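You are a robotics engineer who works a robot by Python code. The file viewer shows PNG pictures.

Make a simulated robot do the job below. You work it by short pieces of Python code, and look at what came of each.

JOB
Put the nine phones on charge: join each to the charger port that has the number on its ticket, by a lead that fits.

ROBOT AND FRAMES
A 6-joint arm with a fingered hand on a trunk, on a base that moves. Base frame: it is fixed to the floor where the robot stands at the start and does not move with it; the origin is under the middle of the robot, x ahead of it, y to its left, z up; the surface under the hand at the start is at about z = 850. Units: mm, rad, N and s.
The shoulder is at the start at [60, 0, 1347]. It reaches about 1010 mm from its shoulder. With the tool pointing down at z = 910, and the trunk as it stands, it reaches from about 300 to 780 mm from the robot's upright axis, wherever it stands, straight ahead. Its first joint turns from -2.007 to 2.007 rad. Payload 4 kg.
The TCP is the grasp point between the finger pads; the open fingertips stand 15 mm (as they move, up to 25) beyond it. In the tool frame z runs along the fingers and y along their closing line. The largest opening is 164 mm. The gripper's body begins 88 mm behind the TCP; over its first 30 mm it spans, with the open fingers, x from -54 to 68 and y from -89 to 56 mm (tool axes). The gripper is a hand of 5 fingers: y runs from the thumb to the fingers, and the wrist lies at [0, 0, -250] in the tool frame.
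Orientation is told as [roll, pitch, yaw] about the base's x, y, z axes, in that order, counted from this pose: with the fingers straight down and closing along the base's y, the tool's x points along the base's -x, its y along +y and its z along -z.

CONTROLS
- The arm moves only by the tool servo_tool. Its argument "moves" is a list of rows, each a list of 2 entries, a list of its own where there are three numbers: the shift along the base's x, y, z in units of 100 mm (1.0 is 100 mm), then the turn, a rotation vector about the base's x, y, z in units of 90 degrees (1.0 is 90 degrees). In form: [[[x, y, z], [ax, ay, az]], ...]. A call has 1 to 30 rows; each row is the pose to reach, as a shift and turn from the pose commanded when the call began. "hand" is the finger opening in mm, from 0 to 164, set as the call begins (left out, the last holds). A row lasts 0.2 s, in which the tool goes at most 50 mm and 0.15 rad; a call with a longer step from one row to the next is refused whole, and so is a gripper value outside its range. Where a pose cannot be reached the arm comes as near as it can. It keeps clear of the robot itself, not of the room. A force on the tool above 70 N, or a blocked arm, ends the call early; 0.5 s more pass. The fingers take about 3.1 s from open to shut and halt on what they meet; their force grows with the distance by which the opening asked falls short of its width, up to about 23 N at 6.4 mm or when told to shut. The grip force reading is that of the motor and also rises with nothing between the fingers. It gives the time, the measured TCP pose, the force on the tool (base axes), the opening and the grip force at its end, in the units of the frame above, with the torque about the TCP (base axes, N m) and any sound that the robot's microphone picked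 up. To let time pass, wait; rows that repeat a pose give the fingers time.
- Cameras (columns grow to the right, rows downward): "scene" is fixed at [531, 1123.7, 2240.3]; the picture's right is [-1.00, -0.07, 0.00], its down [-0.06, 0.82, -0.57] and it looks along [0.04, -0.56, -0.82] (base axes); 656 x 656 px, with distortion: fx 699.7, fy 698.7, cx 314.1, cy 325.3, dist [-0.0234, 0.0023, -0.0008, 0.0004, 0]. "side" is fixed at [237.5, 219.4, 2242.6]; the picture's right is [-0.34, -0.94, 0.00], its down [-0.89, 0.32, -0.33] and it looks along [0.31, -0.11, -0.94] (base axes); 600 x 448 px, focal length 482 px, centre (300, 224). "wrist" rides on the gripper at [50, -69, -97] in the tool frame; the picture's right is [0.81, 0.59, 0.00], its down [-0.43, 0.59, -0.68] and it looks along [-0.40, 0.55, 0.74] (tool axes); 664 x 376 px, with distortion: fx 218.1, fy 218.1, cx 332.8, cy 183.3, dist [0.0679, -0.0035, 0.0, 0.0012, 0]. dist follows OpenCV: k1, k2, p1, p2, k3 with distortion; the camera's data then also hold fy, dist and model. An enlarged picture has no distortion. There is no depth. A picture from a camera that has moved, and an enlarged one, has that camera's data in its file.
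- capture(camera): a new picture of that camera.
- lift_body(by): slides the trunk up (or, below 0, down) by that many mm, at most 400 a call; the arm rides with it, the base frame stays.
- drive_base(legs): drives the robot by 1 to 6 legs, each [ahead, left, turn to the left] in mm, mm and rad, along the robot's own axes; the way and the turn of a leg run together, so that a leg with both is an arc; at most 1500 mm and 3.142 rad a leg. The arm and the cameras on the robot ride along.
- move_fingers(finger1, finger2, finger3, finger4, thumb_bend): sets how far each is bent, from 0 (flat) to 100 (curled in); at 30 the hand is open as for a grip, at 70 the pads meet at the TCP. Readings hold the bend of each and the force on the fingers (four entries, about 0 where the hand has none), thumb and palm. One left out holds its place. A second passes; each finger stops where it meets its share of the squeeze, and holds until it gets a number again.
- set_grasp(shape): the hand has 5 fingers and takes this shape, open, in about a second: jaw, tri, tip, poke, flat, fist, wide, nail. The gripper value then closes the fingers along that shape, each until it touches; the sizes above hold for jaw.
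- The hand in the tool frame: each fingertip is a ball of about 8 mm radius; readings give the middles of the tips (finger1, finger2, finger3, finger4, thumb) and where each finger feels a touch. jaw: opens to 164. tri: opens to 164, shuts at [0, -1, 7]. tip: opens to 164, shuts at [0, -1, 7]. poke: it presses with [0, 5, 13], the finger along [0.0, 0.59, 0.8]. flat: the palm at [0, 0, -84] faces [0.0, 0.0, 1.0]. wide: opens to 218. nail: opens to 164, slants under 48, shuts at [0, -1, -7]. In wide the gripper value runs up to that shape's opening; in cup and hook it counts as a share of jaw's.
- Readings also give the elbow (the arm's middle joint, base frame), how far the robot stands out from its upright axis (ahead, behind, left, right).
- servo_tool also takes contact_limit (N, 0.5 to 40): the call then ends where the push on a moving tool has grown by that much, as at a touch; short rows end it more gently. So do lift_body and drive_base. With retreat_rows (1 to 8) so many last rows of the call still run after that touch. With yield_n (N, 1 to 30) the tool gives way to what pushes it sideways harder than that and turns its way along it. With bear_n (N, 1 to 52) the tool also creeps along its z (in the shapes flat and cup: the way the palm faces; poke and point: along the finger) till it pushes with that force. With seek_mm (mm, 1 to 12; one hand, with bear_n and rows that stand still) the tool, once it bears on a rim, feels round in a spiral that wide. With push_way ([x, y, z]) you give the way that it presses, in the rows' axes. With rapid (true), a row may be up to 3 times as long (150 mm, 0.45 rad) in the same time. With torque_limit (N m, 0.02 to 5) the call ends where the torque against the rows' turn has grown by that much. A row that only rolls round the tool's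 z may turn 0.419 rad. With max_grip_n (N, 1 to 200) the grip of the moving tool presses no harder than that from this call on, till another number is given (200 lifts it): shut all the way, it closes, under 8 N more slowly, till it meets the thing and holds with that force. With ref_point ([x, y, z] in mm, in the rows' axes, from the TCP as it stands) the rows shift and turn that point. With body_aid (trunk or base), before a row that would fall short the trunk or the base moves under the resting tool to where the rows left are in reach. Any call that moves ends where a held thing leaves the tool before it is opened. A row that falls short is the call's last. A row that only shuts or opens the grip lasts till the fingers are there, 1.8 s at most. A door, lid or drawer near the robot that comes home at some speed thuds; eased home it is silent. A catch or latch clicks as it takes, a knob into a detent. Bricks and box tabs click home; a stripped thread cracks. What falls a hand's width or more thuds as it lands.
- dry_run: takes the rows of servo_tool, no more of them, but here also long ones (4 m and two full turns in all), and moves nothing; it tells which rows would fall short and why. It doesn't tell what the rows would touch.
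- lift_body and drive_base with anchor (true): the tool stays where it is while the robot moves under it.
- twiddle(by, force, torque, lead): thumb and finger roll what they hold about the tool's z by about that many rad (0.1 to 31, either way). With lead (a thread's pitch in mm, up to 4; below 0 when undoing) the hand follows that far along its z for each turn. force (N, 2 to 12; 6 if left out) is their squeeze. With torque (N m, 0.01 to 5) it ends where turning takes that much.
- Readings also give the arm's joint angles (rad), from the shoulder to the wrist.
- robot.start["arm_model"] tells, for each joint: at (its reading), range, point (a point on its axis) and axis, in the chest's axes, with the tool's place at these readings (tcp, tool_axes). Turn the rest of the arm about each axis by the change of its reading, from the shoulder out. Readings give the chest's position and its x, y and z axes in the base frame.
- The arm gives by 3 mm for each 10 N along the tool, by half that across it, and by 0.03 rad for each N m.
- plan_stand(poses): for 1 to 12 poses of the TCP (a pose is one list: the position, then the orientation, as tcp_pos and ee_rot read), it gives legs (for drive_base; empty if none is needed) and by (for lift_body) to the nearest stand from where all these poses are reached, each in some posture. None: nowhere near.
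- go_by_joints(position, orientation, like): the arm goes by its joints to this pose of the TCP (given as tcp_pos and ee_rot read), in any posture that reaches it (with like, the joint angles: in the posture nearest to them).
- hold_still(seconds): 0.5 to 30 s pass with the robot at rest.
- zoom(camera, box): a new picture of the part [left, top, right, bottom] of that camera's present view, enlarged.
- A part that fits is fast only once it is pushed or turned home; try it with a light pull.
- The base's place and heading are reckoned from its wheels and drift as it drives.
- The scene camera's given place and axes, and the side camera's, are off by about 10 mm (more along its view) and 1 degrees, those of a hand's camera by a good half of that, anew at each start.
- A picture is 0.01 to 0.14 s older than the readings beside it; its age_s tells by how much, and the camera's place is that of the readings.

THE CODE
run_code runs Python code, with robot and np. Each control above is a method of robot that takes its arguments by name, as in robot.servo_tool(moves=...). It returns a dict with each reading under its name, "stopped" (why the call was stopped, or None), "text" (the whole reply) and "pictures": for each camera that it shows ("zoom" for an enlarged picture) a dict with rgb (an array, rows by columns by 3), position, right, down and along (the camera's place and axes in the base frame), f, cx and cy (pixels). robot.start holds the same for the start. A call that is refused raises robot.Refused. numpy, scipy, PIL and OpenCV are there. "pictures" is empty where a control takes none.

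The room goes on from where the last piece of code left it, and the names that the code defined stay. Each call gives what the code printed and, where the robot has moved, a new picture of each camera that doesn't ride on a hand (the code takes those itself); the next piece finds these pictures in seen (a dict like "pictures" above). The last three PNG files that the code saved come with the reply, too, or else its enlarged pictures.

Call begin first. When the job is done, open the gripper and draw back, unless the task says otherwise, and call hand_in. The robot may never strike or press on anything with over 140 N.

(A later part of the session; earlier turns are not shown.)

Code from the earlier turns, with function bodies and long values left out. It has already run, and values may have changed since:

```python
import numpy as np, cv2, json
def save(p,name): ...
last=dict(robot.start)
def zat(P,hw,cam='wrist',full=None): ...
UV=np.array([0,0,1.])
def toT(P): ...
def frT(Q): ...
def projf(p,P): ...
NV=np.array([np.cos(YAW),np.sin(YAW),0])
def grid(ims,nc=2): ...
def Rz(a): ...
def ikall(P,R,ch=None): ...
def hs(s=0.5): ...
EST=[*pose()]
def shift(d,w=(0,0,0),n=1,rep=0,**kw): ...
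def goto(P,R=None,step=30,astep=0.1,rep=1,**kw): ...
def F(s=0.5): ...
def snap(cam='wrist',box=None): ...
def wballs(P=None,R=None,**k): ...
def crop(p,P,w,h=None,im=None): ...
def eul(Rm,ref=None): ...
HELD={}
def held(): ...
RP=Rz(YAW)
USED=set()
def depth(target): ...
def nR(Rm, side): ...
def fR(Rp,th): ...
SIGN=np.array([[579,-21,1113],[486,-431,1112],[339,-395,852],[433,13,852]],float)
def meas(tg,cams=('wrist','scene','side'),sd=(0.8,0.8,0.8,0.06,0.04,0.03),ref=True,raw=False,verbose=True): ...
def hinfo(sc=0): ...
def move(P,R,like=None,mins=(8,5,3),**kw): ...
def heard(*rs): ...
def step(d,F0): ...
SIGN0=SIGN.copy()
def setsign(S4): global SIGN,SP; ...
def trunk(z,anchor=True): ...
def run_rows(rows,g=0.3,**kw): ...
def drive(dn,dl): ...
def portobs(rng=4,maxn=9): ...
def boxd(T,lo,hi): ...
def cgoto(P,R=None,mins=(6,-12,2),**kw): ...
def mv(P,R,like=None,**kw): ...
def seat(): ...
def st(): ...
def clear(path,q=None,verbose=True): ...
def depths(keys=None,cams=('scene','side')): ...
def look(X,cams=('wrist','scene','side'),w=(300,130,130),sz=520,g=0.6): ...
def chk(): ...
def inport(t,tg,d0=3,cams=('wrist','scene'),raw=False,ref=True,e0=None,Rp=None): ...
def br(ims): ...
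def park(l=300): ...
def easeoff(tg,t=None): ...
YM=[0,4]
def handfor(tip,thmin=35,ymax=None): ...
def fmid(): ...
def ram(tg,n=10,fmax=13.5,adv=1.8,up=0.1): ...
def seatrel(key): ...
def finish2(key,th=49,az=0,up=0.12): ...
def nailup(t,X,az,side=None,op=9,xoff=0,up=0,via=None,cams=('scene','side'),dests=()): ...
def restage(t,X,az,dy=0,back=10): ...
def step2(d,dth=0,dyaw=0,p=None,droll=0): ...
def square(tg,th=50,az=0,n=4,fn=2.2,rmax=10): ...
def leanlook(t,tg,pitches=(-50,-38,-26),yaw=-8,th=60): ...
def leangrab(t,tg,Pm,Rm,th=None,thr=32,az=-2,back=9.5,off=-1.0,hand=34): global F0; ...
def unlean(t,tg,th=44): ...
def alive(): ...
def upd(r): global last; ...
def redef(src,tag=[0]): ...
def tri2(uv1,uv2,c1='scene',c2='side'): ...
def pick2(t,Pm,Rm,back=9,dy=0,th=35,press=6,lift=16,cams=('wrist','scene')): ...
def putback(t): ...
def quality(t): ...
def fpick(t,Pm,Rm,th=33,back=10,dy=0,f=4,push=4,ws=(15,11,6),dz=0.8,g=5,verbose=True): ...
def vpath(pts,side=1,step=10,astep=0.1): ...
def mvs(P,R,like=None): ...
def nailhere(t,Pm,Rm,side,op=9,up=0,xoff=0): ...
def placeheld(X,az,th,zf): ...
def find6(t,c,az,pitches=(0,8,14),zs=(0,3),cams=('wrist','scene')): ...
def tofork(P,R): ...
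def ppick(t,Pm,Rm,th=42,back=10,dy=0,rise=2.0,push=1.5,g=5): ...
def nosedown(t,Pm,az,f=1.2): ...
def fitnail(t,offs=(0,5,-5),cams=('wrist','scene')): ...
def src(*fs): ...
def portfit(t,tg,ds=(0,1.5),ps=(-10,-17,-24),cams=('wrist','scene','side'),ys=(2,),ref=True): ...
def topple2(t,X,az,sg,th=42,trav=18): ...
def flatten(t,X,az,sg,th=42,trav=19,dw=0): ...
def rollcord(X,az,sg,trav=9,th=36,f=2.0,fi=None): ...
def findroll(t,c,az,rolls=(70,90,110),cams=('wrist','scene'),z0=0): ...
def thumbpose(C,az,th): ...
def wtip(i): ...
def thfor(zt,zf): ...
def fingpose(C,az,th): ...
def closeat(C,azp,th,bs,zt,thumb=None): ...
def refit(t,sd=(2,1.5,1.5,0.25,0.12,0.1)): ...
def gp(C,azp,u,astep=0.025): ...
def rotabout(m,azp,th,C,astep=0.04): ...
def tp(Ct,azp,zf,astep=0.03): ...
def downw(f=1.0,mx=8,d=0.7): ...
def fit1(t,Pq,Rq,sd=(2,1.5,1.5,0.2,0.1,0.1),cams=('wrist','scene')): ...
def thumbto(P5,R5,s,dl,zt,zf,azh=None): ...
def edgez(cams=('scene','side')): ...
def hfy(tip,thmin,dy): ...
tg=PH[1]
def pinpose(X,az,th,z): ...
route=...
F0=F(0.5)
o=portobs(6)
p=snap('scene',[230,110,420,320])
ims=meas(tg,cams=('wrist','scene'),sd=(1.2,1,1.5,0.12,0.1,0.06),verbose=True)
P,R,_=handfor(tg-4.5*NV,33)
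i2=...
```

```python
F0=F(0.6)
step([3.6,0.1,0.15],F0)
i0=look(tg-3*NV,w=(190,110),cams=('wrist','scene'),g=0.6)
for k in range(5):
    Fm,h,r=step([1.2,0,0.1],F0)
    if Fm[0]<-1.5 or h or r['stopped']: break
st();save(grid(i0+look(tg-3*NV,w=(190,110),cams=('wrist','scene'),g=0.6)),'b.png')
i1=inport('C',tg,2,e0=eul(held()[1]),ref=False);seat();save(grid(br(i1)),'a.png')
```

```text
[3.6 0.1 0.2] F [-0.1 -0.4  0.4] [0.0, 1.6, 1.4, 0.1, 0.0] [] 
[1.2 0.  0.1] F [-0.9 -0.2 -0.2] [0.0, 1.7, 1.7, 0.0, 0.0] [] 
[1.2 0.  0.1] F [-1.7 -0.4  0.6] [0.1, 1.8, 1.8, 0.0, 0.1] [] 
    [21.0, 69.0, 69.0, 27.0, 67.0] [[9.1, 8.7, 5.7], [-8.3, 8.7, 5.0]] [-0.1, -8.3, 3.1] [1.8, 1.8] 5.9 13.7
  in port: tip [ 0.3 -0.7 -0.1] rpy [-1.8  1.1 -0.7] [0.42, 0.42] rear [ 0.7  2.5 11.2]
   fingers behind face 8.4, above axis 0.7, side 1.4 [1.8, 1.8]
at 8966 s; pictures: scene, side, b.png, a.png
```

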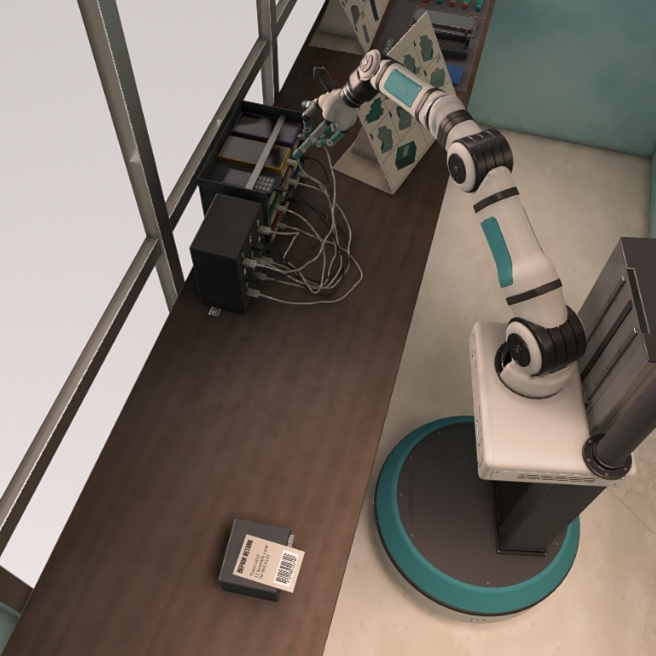

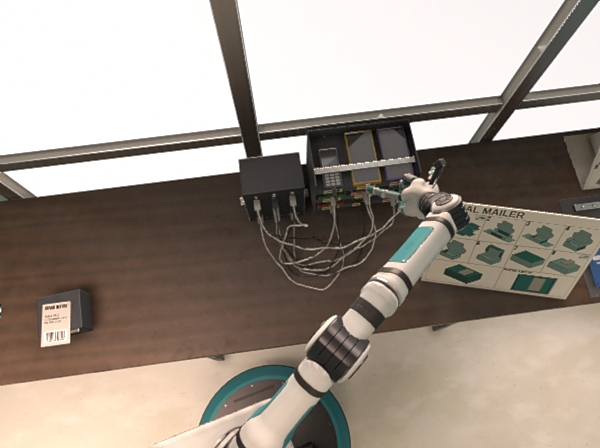

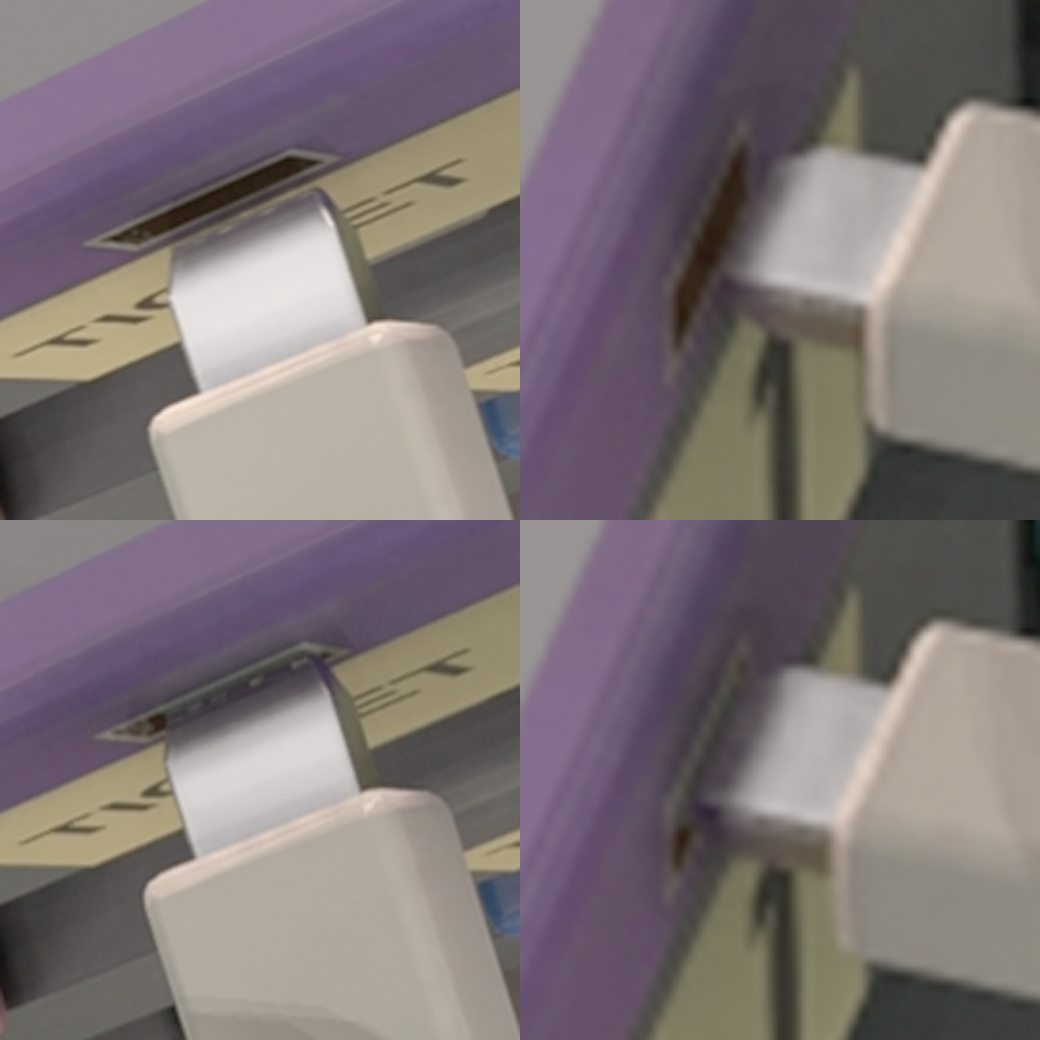

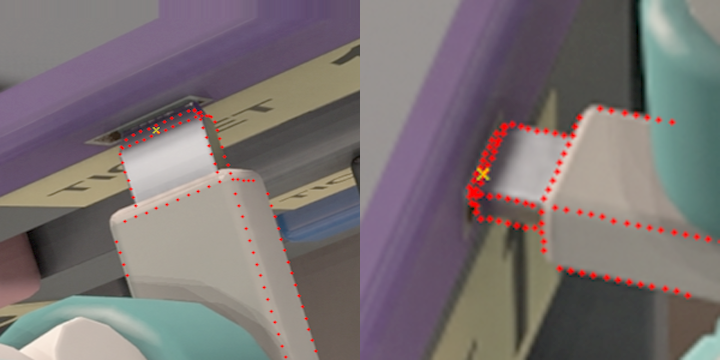

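```python
step([-2.4,0,0],F0);step([0,1.0,0],F0)
i0=look(tg-3*NV,w=(190,110),cams=('wrist','scene'),g=0.6)
for k in range(5):
    Fm,h,r=step([1.2,0,0.05],F0)
    if Fm[0]<-1.8 or h or r['stopped']: break
st();save(grid(i0+look(tg-3*NV,w=(190,110),cams=('wrist','scene'),g=0.6)),'b.png')
i1=inport('C',tg,1.5,e0=eul(held()[1]),ref=False);seat();save(grid(br(i1)),'a.png')
```

```text
[-2.4  0.   0. ] F [0.2 0.1 0.1] [0.0, 1.8, 1.6, 0.1, 0.0] [] 
[0. 1. 0.] F [ 0.2 -0.5  0.1] [0.0, 1.7, 1.7, 0.0, 0.1] [] 
[1.2 0.  0. ] F [-0.6 -0.4  0.1] [0.0, 1.9, 1.7, 0.0, 0.2] [] 
[1.2 0.  0. ] F [-1.1 -0.4 -0.4] [0.1, 1.9, 1.8, 0.0, 0.1] [] 
[1.2 0.  0. ] F [-2.2 -0.5 -0.1] [0.0, 2.1, 2.1, 0.0, 0.1] [] 
    [21.0, 69.0, 69.0, 27.0, 67.0] [[9.3, 8.7, 4.8], [-8.3, 8.7, 5.0]] [-0.1, -8.3, 3.1] [2.1, 2.1] 6.6 13.2
  in port: tip [ 2.7 -0.8 -0.6] rpy [-3.   1.3 -2.7] [0.4, 0.4, 0.4, 0.38, 0.41] rear [ 1.   1.8 12.3]
   fingers behind face 9.8, above axis 1.5, side 2.0 [2.1, 2.1]
at 8971 s; pictures: scene, side, b.png, a.png
```

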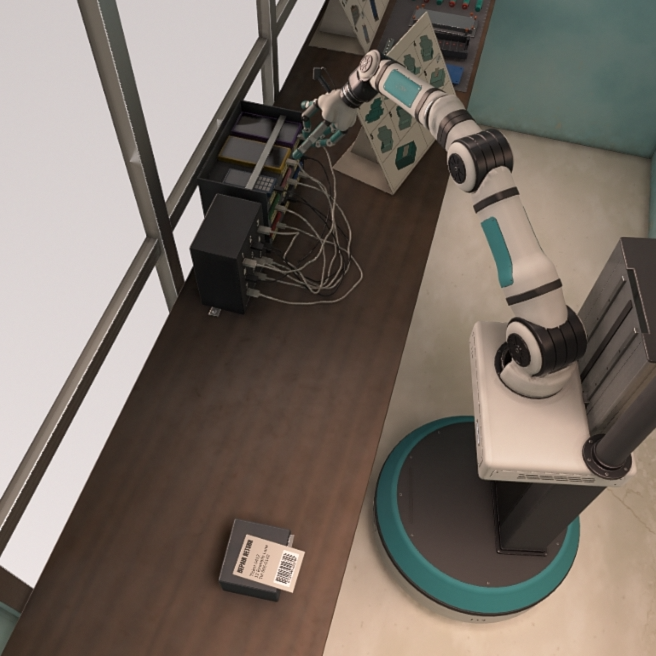

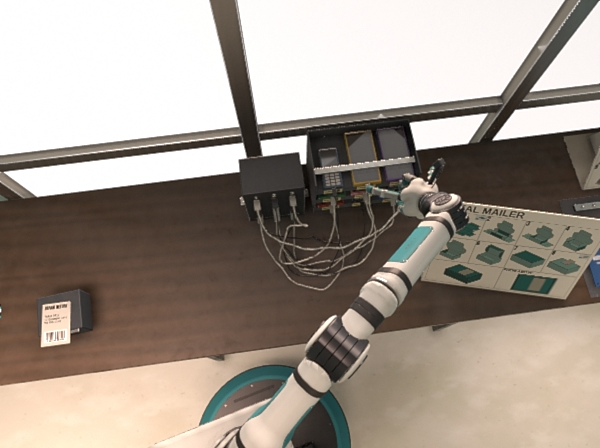

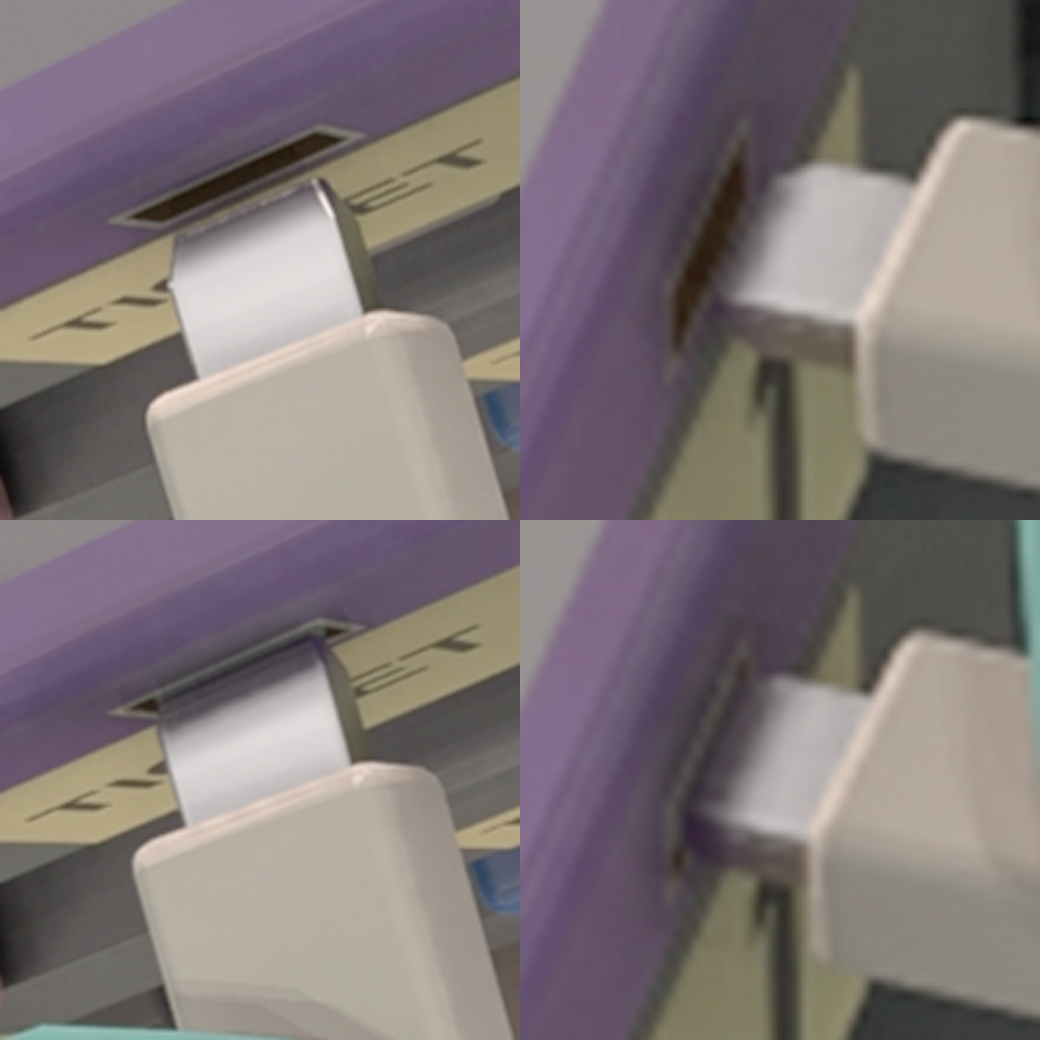

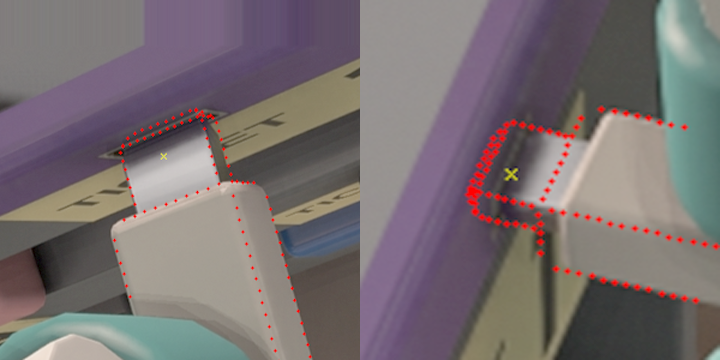

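```python
for k in range(4):
    Fm,h,r=step2([1.2,-0.2,0.2],0.8,-1.3,p=fmid())
    if Fm[0]<-10 or h or min(last['finger forces'][1:3])<0.3: break
i1=inport('C',tg,2.5,e0=eul(held()[1]));seat();st()
save(grid(br(i1)),'a.png');save(grid(look(tg-14*NV,w=(340,220),cams=('wrist','scene'),g=0.65)),'b.png')
```

```text
[ 1.2 -0.2  0.2] F [-1.1 -0.1  0.1] [0.0, 1.8, 2.0, 0.1, 0.1] [] stopped in row 2: the held thing left the tool; the commanded pose is now the measured one
[ 1.2 -0.2  0.2] F [-2.6 -0.4  0.3] [0.0, 1.9, 2.3, 0.0, 0.0] [] 
[ 1.2 -0.2  0.2] F [-3.5  0.2  0.1] [0.1, 2.2, 2.5, 0.0, 0.0] [] 
[ 1.2 -0.2  0.2] F [-5.  -0.2 -0.1] [0.0, 2.6, 2.6, 0.0, 0.0] [] 
  in port: tip [ 3.8 -1.6 -1.7] rpy [-2.   3.4 -1.8] [np.float64(0.19), np.float64(0.38), np.float64(0.39), np.float64(0.37), np.float64(0.39)] rear [-0.2  3.8 13. ]
   fingers behind face 8.8, above axis 2.1, side 1.1 [2.6, 2.6]
    [21.0, 69.0, 69.0, 27.0, 67.0] [[8.7, 9.3, 5.5], [-9.4, 8.3, 5.3]] [-0.1, -8.3, 3.1] [2.6, 2.6] 6.3 13.3
at 8981 s; pictures: scene, side, a.png, b.png
```

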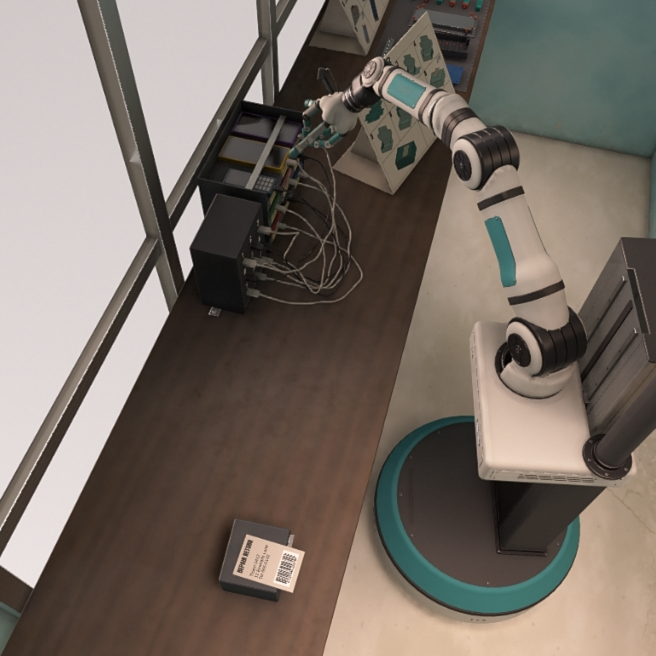

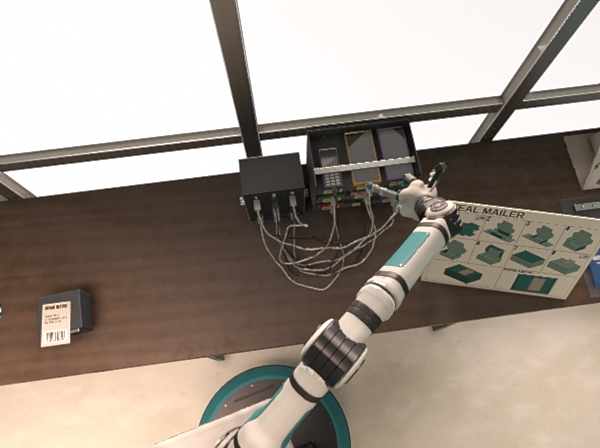

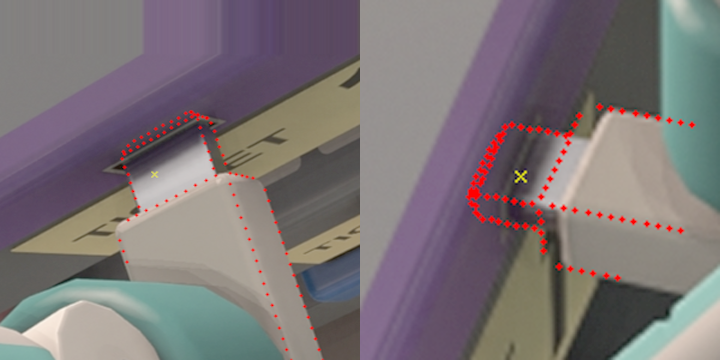

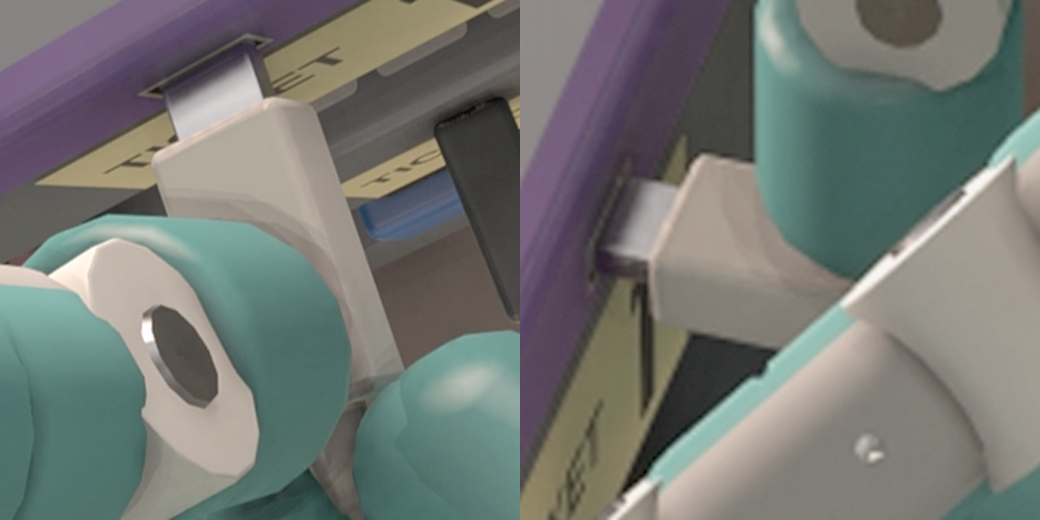

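```python
for k in range(9):
    Fm,h,r=step([1.4,-0.05,0.28],F0)
    if Fm[0]<-14 or h or min(last['finger forces'][1:3])<0.3 or last['finger forces'][0]+last['finger forces'][3]>2: break
st();save(grid(look(tg-14*NV,w=(340,220),cams=('wrist','scene'),g=0.65)),'b.png')
```

```text
[ 1.4 -0.   0.3] F [-5.2 -0.6 -0.3] [0.0, 3.0, 2.8, 0.1, 0.0] [] 
[ 1.4 -0.   0.3] F [-5.7 -0.3  0.4] [0.0, 3.8, 3.0, 0.1, 0.0] [] 
[ 1.4 -0.   0.3] F [-6.6 -0.5  0.3] [0.1, 4.4, 3.0, 0.0, 0.1] [] 
[ 1.4 -0.   0.3] F [-7.5 -0.4  1.2] [0.0, 5.1, 3.6, 0.1, 0.1] [] 
[ 1.4 -0.   0.3] F [-8.3 -0.7  0.8] [0.0, 5.7, 3.9, 0.0, 0.1] [] 
[ 1.4 -0.   0.3] F [-10.   -0.2   1.1] [0.0, 6.0, 4.8, 0.0, 0.0] [] 
[ 1.4 -0.   0.3] F [-11.7  -0.9   0.4] [0.0, 6.7, 5.7, 0.0, 0.1] [] 
   [sound] 8994.1 heard: snap
[ 1.4 -0.   0.3] F [-8.6 -0.3  0.3] [0.0, 5.8, 4.6, 0.0, 0.0] ['heard: snap'] 
    [16.0, 67.0, 67.0, 21.0, 67.0] [[8.1, 11.9, 6.0], [-9.4, 10.5, 5.9]] [0.1, -9.2, 4.2] [5.8, 4.6] 5.0 12.7
at 8996 s; pictures: scene, side, b.png
```

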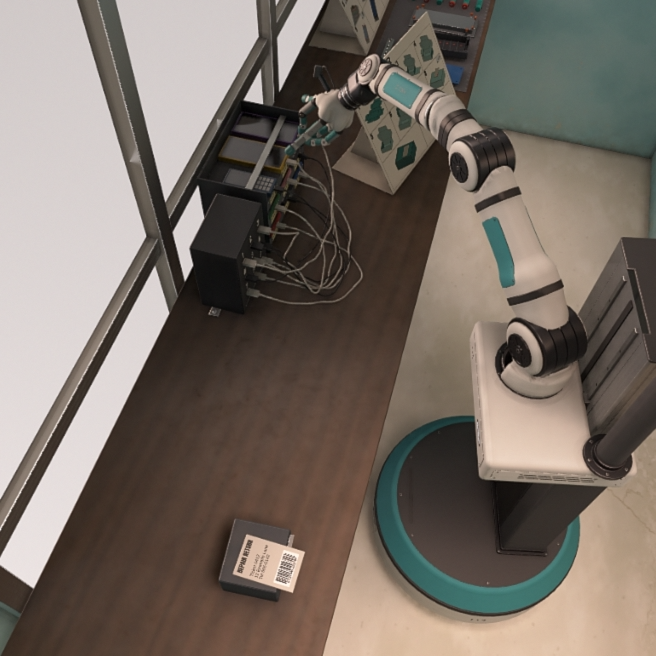

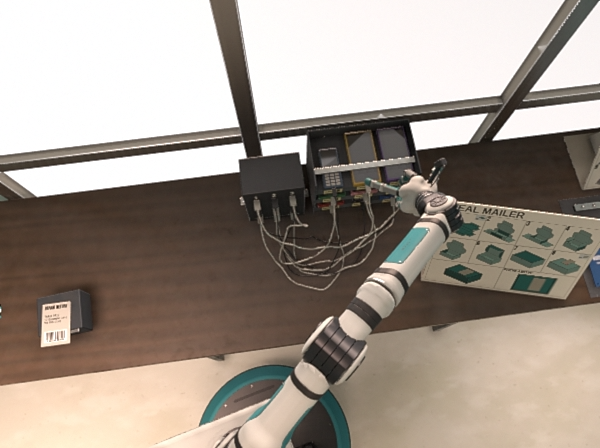

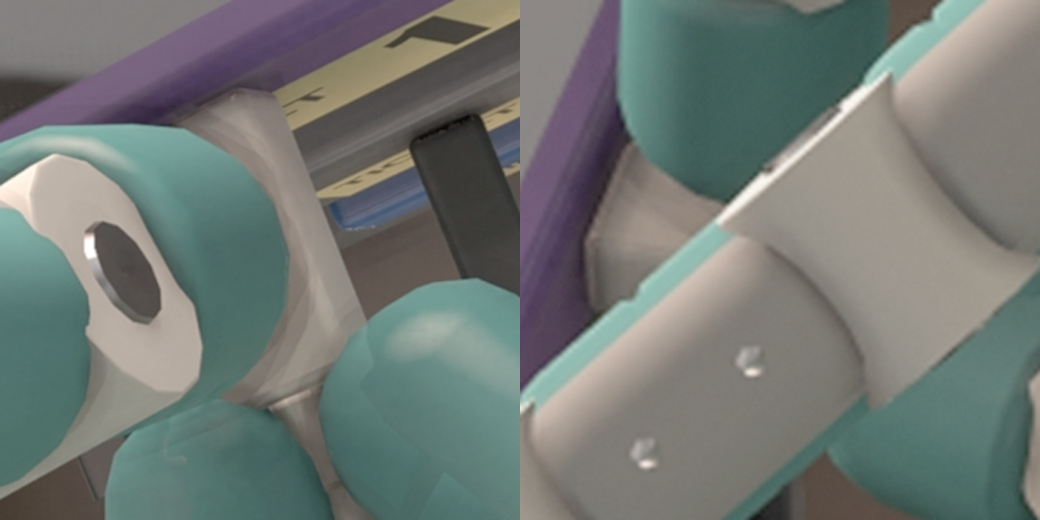

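```python
r=shift(NV*0.8,rep=1,g=0);r=shift(-NV*7.5-UV*2.0,n=3,rep=1,g=0);heard(r);print(toT(F(0.5)-F0).round(1),last['finger forces'])
r=shift([0,0,0],rep=2,hand=28,max_grip_n=5);heard(r);hs();print(toT(F(0.5)-F0).round(1),last['finger forces'])
r=cgoto(EST[0]-NV*6+UV*28,step=6,g=0.1,mins=(3,-12,-12));hs();USED.add(('p',1));print(toT(F(0.5)-F0).round(1))
ims=inport('C',tg,7,ref=False);HELD.clear()
P,R=fingpose(frT([635,-60,1120]),8,42);cgoto(P,R,step=8,g=0.1,mins=(3,-12,-12));hs()
P,R=fingpose(frT([600,-20,1200]),10,45);cgoto(P,R,step=15);P,R=fingpose(frT([480,150,1200]),10,45);cgoto(P,R,step=20);hs()
save(grid(br(ims)),'a.png')
p=snap('scene',[230,110,420,320]);save((255*(p['rgb']/255.)**0.6).astype(np.uint8),'b.png')
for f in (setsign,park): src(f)
print(SIGN0)
```

```text
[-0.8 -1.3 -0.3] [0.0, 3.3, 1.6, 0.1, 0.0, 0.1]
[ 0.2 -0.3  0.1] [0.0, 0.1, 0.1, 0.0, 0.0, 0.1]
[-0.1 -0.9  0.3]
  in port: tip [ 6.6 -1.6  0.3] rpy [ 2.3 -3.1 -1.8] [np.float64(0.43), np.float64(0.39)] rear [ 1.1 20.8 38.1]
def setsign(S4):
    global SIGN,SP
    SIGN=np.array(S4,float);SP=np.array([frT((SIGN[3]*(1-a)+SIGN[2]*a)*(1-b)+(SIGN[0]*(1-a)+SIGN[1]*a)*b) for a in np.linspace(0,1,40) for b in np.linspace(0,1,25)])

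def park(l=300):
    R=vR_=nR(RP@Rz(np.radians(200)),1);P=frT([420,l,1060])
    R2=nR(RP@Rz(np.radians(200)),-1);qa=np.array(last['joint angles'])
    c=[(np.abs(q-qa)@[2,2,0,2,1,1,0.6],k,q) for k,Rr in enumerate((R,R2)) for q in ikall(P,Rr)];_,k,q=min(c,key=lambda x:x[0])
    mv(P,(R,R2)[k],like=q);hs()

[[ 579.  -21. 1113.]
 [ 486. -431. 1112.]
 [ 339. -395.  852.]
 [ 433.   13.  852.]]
at 9014 s; pictures: scene, side, a.png, b.png
```

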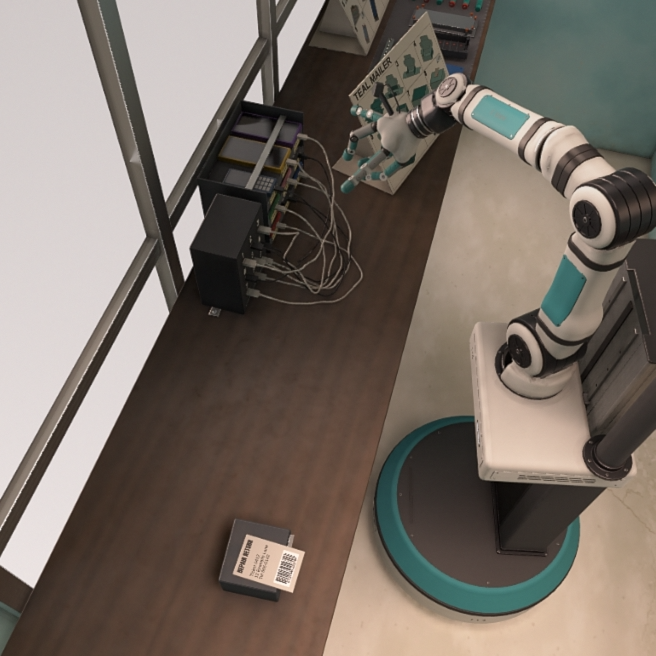

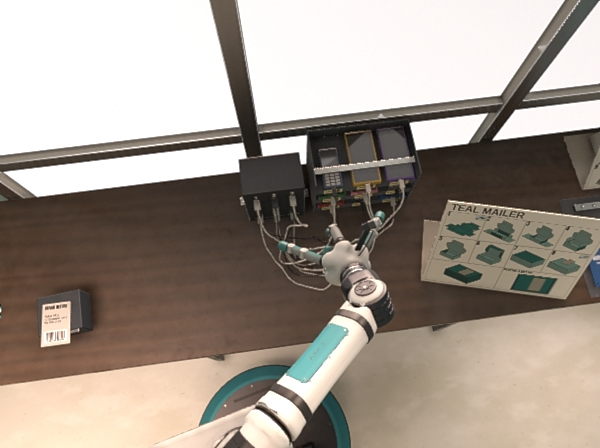

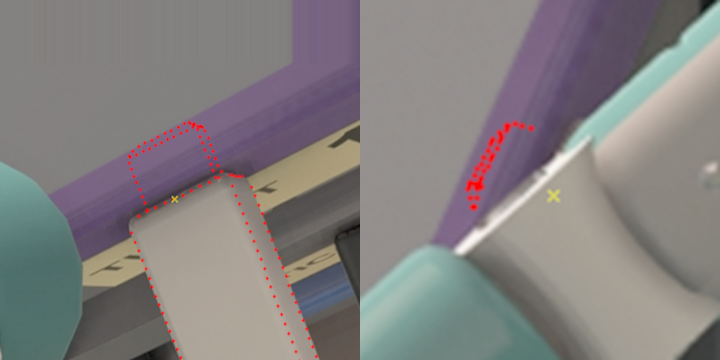

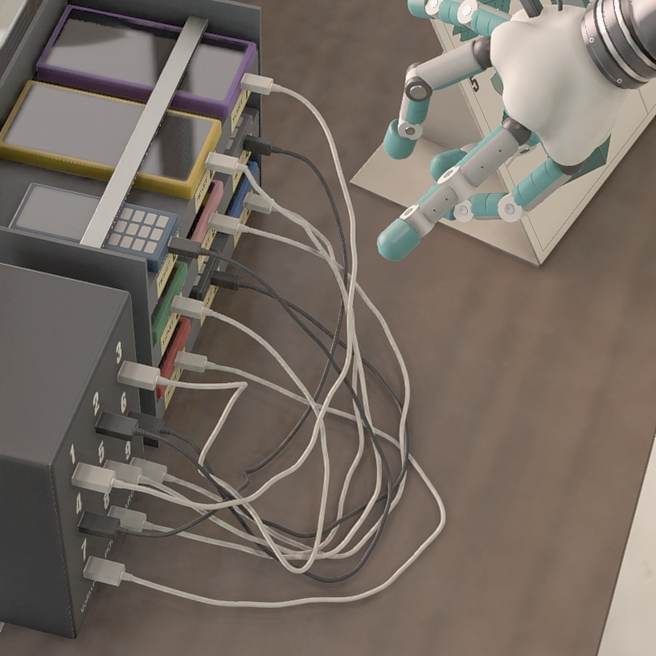

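```python
def bp(p,uv,z):
    from scipy.optimize import least_squares
    s=least_squares(lambda x:projf(p,frT([x[0],x[1],z]))[0]-uv,[300,0]);return s.x.round(0)
ps=snap('scene');pd=snap('side')
print('partition foot',[bp(ps,np.array(u,float),0) for u in ((465,123),(560,140),(650,155))])
print('base',toT(np.r_[last['robot x, y, heading'][:2],0]),last['robot x, y, heading'],[ (k,last[k]) for k in last if 'stands' in k or 'out' in k])
ims=[]
for X in SIGN:
    for c in ('scene','side'):
        p=zat(frT(X),30,c);im=p['rgb'].copy();u,v=projf(p,frT(X))[0];cv2.drawMarker(im,(int(u),int(v)),(255,0,0),cv2.MARKER_CROSS,14,1)
        ims.append(cv2.resize(crop(p,frT(X),300,im=im),(300,300)))
save(np.vstack([np.hstack(br(ims[0::2])),np.hstack(br(ims[1::2]))]),'a.png')
save(snap('side',[400,120,600,330])['rgb'],'b.png')
```

```text
partition foot [array([  321., -1500.]), array([ -123., -1514.]), array([ -531., -1536.])]
base [ -8.36 410.93   0.  ] [76.7, 403.8, 0.037] [('stands out', [464.0, 328.0, 308.0, 483.0])]
at 9014 s; pictures: a.png, b.png
```

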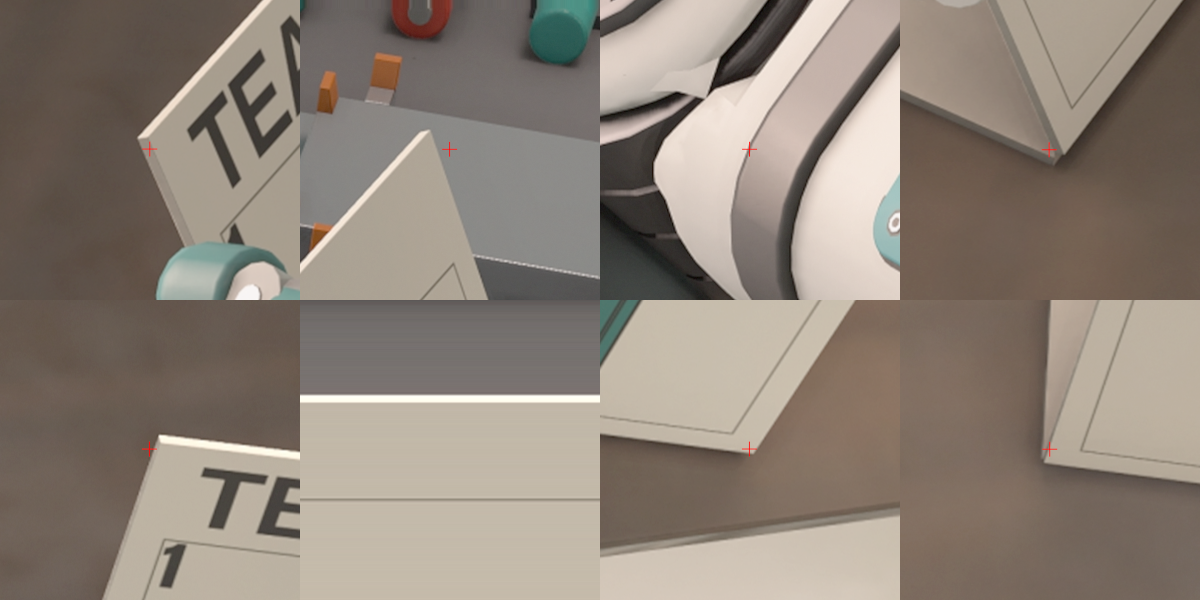

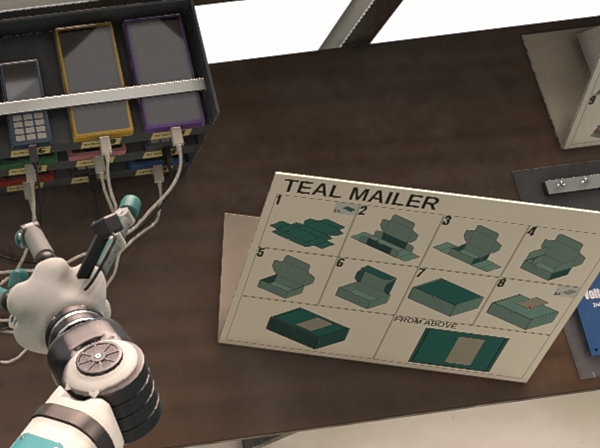

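```python
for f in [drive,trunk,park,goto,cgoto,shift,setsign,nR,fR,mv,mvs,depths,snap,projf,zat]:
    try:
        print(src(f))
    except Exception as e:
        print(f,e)
print(SIGN,SIGN0)
r=robot.capture(camera='scene')
save(r['pictures']['scene']['rgb'],'a.png')
```

```text
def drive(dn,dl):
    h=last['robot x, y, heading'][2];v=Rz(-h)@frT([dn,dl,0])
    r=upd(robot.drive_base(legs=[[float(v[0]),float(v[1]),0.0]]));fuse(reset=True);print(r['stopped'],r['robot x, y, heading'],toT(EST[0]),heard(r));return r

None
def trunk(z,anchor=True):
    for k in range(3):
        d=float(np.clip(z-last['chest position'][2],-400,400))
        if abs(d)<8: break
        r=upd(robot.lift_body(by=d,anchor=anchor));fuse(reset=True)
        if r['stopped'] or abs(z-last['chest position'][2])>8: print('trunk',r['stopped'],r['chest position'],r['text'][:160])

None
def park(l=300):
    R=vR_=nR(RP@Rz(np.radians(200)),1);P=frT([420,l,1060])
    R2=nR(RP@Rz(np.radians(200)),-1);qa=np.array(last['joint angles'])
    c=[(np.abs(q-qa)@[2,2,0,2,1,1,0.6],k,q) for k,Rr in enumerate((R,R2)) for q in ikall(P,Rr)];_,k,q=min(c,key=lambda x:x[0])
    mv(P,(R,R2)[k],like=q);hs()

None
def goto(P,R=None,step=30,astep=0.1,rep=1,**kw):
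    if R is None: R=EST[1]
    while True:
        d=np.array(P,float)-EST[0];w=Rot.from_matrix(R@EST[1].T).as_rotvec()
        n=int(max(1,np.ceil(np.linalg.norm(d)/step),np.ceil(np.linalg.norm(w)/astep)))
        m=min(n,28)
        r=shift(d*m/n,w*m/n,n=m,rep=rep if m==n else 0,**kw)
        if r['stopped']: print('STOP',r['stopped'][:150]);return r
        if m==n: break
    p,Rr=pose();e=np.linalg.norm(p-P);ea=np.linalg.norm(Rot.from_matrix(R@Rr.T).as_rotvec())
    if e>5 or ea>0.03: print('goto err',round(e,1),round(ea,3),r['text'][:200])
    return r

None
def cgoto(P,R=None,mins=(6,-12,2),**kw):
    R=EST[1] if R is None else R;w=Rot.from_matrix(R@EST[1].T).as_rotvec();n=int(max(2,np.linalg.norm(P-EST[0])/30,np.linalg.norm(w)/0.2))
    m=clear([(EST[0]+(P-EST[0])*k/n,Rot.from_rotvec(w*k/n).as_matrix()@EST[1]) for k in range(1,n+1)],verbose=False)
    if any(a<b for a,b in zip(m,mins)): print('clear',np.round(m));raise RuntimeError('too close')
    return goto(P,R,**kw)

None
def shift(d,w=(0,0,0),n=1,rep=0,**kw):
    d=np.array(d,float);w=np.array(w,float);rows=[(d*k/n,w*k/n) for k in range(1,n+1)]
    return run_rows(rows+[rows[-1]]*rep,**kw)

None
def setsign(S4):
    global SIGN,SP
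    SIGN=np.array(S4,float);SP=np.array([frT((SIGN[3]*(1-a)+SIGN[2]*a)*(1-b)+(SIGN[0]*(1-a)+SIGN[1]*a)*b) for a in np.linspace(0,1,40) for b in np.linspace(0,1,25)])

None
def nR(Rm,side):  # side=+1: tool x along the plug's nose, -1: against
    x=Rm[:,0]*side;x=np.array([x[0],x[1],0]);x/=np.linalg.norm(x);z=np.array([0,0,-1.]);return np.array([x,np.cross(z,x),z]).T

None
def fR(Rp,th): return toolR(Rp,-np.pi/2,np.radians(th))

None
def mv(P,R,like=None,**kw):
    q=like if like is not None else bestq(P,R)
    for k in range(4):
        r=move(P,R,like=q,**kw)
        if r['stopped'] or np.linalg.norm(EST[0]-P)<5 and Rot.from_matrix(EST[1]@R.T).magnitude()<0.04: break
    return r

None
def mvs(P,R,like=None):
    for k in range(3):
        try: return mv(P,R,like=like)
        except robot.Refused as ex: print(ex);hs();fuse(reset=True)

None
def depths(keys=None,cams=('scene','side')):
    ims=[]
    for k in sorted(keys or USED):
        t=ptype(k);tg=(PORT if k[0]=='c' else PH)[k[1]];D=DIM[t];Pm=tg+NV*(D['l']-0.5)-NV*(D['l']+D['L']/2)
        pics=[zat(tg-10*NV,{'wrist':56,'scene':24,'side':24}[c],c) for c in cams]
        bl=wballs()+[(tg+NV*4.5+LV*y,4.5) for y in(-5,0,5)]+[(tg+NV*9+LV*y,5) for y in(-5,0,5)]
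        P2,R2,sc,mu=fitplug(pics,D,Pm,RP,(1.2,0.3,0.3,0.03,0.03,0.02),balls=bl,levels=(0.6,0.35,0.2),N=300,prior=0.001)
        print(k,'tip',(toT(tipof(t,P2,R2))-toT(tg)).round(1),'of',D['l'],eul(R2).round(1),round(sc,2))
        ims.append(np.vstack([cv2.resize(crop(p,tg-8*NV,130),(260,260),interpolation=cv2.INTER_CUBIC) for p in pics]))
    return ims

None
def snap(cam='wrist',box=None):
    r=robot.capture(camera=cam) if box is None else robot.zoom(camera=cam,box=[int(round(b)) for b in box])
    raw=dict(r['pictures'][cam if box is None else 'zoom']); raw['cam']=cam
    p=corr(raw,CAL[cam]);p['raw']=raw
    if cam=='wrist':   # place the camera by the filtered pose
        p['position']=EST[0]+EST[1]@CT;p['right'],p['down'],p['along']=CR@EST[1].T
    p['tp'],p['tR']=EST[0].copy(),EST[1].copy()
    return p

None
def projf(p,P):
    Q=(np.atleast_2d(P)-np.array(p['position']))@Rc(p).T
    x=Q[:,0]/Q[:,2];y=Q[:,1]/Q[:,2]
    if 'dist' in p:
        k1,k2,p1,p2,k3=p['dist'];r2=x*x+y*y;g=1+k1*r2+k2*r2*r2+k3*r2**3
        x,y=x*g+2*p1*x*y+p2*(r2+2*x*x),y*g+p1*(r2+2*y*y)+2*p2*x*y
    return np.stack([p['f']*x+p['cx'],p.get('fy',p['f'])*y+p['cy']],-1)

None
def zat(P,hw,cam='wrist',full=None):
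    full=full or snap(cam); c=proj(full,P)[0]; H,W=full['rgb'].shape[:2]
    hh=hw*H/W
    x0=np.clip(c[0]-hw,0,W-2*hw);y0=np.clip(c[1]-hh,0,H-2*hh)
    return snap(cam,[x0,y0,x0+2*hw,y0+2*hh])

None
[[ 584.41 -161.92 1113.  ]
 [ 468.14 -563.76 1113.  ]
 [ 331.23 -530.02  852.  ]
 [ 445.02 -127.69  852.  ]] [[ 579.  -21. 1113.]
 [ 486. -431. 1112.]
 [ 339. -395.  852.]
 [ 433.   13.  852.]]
at 9014 s; pictures: a.png
```

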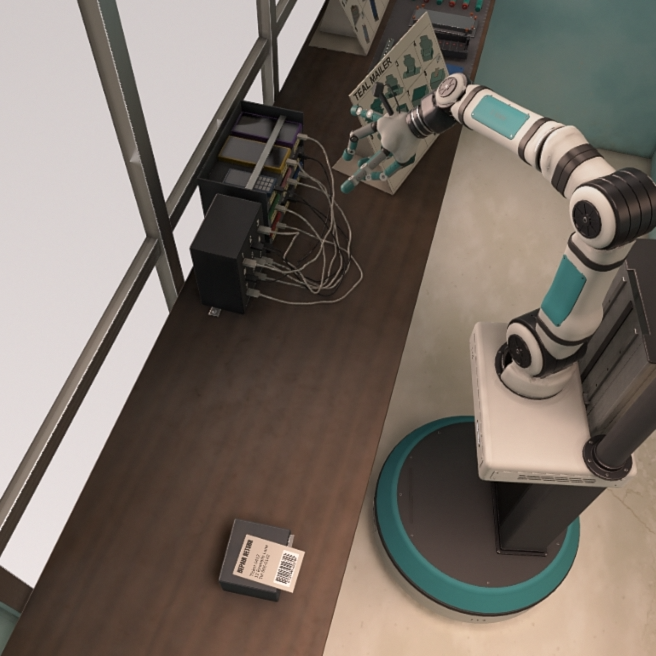

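```python
ps=snap('side');pz=snap('scene',[300,0,520,220])
def drawsign(p,S4,col,im=None):
    im=p['rgb'].copy() if im is None else im
    c=projf(p,np.array([frT(s) for s in S4]))
    cv2.polylines(im,[np.round(c).astype(np.int32)],True,col,1)
    return im
save(drawsign(ps,SIGN0,(0,255,0),drawsign(ps,SIGN,(255,0,0))),'a.png')
save(drawsign(pz,SIGN0,(0,255,0),drawsign(pz,SIGN,(255,0,0))),'b.png')
print(last['joint angles'],toT(EST[0]),last['chest position'],last['robot x, y, heading'])
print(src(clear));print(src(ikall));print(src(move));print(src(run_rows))
```

```text
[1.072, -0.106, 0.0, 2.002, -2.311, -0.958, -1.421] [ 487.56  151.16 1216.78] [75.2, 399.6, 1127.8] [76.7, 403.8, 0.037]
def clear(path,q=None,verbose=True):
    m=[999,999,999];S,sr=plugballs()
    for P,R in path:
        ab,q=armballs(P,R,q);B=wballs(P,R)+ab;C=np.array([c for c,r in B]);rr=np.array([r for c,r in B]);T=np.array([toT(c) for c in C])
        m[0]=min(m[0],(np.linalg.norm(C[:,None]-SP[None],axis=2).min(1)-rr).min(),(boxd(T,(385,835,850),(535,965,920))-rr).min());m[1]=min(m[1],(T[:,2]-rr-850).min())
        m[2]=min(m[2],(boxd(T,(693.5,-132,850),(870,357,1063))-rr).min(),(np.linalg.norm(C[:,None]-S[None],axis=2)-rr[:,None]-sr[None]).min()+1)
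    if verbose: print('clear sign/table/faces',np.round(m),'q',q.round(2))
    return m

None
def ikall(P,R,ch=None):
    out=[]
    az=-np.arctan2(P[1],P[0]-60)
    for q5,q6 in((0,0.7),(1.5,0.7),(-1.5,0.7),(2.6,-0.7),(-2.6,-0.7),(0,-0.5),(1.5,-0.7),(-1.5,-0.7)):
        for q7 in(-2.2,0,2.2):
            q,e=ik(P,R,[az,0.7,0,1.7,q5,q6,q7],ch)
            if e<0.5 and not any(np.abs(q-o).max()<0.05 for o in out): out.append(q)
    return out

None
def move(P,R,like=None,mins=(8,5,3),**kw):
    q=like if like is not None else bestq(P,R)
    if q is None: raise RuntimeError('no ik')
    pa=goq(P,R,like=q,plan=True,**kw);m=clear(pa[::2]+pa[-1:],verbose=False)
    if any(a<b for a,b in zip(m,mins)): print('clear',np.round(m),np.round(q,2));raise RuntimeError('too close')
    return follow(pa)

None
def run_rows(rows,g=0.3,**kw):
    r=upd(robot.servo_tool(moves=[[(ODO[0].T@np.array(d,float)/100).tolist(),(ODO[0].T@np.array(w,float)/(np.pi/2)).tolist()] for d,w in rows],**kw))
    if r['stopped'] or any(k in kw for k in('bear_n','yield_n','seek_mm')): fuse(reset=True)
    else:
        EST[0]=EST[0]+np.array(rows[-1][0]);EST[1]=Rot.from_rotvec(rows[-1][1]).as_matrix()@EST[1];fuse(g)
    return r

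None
at 9014 s; pictures: a.png, b.png
```

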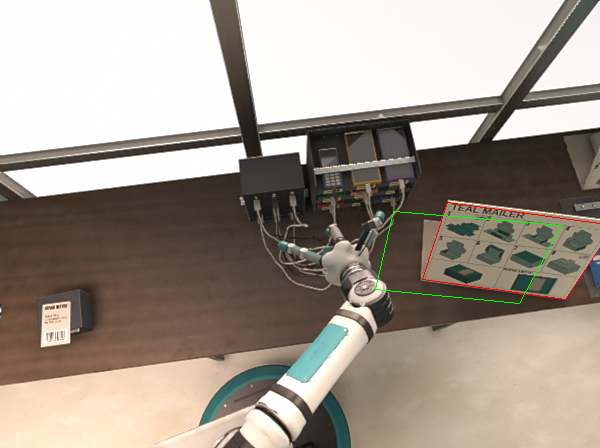

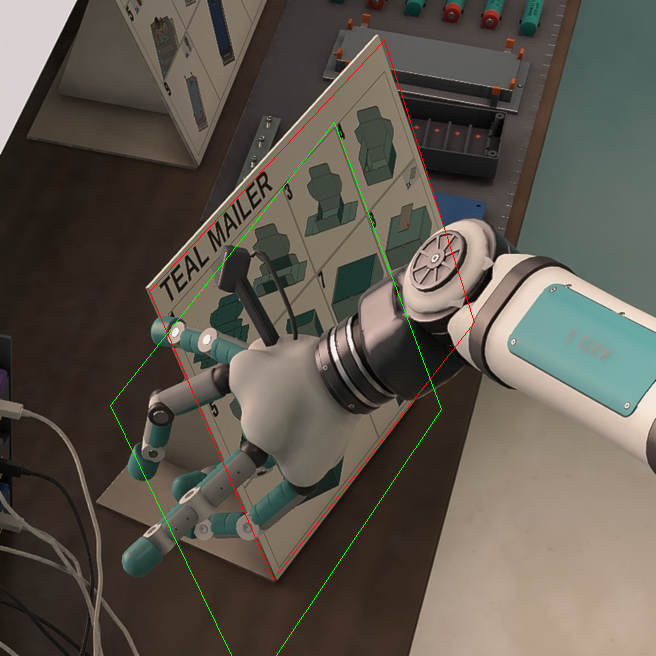

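```python
trunk(1330,anchor=False)
print(toT(EST[0]),last['chest position'])
r=drive(0,-540)
print(toT([last['robot x, y, heading'][0],last['robot x, y, heading'][1],0]))
ps=snap('side');save(drawsign(ps,SIGN0,(0,255,0),drawsign(ps,SIGN,(255,0,0))),'a.png')
for az in range(0,360,45):
    R=nR(RP@Rz(np.radians(az)),1)
    for P in ([470,-640,1250],[470,-640,1070],[470,-480,1070]):
        print(az,P,[np.round(q,2).tolist() for q in ikall(frT(P),R)])
```

```text
[ 485.98  150.75 1417.66] [75.3, 400.4, 1329.7]
None [-32.4, -120.9, 0.04] [ 482.   -380.48 1416.76] []
[  -6.73 -124.99    0.  ]
0 [470, -640, 1250] [[1.11, 0.77, 0.0, 1.03, -0.0, 1.34, 0.69]]
0 [470, -640, 1070] [[1.11, 0.97, 0.0, 1.16, -0.0, 1.02, 0.69]]
0 [470, -480, 1070] [[0.93, 0.68, 0.0, 1.69, -0.0, 0.78, 0.87]]
45 [470, -640, 1250] [[1.11, 0.77, 0.0, 1.03, -0.0, 1.34, -0.1]]
45 [470, -640, 1070] [[1.11, 0.97, 0.0, 1.16, -0.0, 1.02, -0.1]]
45 [470, -480, 1070] [[0.93, 0.68, 0.0, 1.69, -0.0, 0.78, 0.08]]
90 [470, -640, 1250] [[1.11, 0.77, 0.0, 1.03, -0.0, 1.34, -0.88]]
90 [470, -640, 1070] [[1.11, 0.97, 0.0, 1.16, -0.0, 1.02, -0.88]]
90 [470, -480, 1070] [[0.93, 0.68, 0.0, 1.69, -0.0, 0.78, -0.7]]
135 [470, -640, 1250] [[1.11, 0.77, 0.0, 1.03, -0.0, 1.34, -1.67]]
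135 [470, -640, 1070] [[1.11, 0.97, 0.0, 1.16, -0.0, 1.02, -1.67]]
135 [470, -480, 1070] [[0.93, 0.68, 0.0, 1.69, -0.0, 0.78, -1.49]]
180 [470, -640, 1250] [[1.11, 0.77, 0.0, 1.03, -0.0, 1.34, -2.45]]
180 [470, -640, 1070] [[1.11, 0.97, 0.0, 1.16, -0.0, 1.02, -2.45]]
180 [470, -480, 1070] [[0.93, 0.68, 0.0, 1.69, -0.0, 0.78, -2.27]]
225 [470, -640, 1250] []
225 [470, -640, 1070] []
225 [470, -480, 1070] []
270 [470, -640, 1250] [[1.11, 0.77, 0.0, 1.03, -0.0, 1.34, 2.26]]
270 [470, -640, 1070] [[1.11, 0.97, 0.0, 1.16, -0.0, 1.02, 2.26]]
270 [470, -480, 1070] [[0.93, 0.68, 0.0, 1.69, -0.0, 0.78, 2.44]]
315 [470, -640, 1250] [[1.11, 0.77, 0.0, 1.03, -0.0, 1.34, 1.47]]
315 [470, -640, 1070] [[1.11, 0.97, 0.0, 1.16, -0.0, 1.02, 1.47]]
315 [470, -480, 1070] [[0.93, 0.68, 0.0, 1.69, -0.0, 0.78, 1.65]]
at 9021 s; pictures: scene, side, a.png
```

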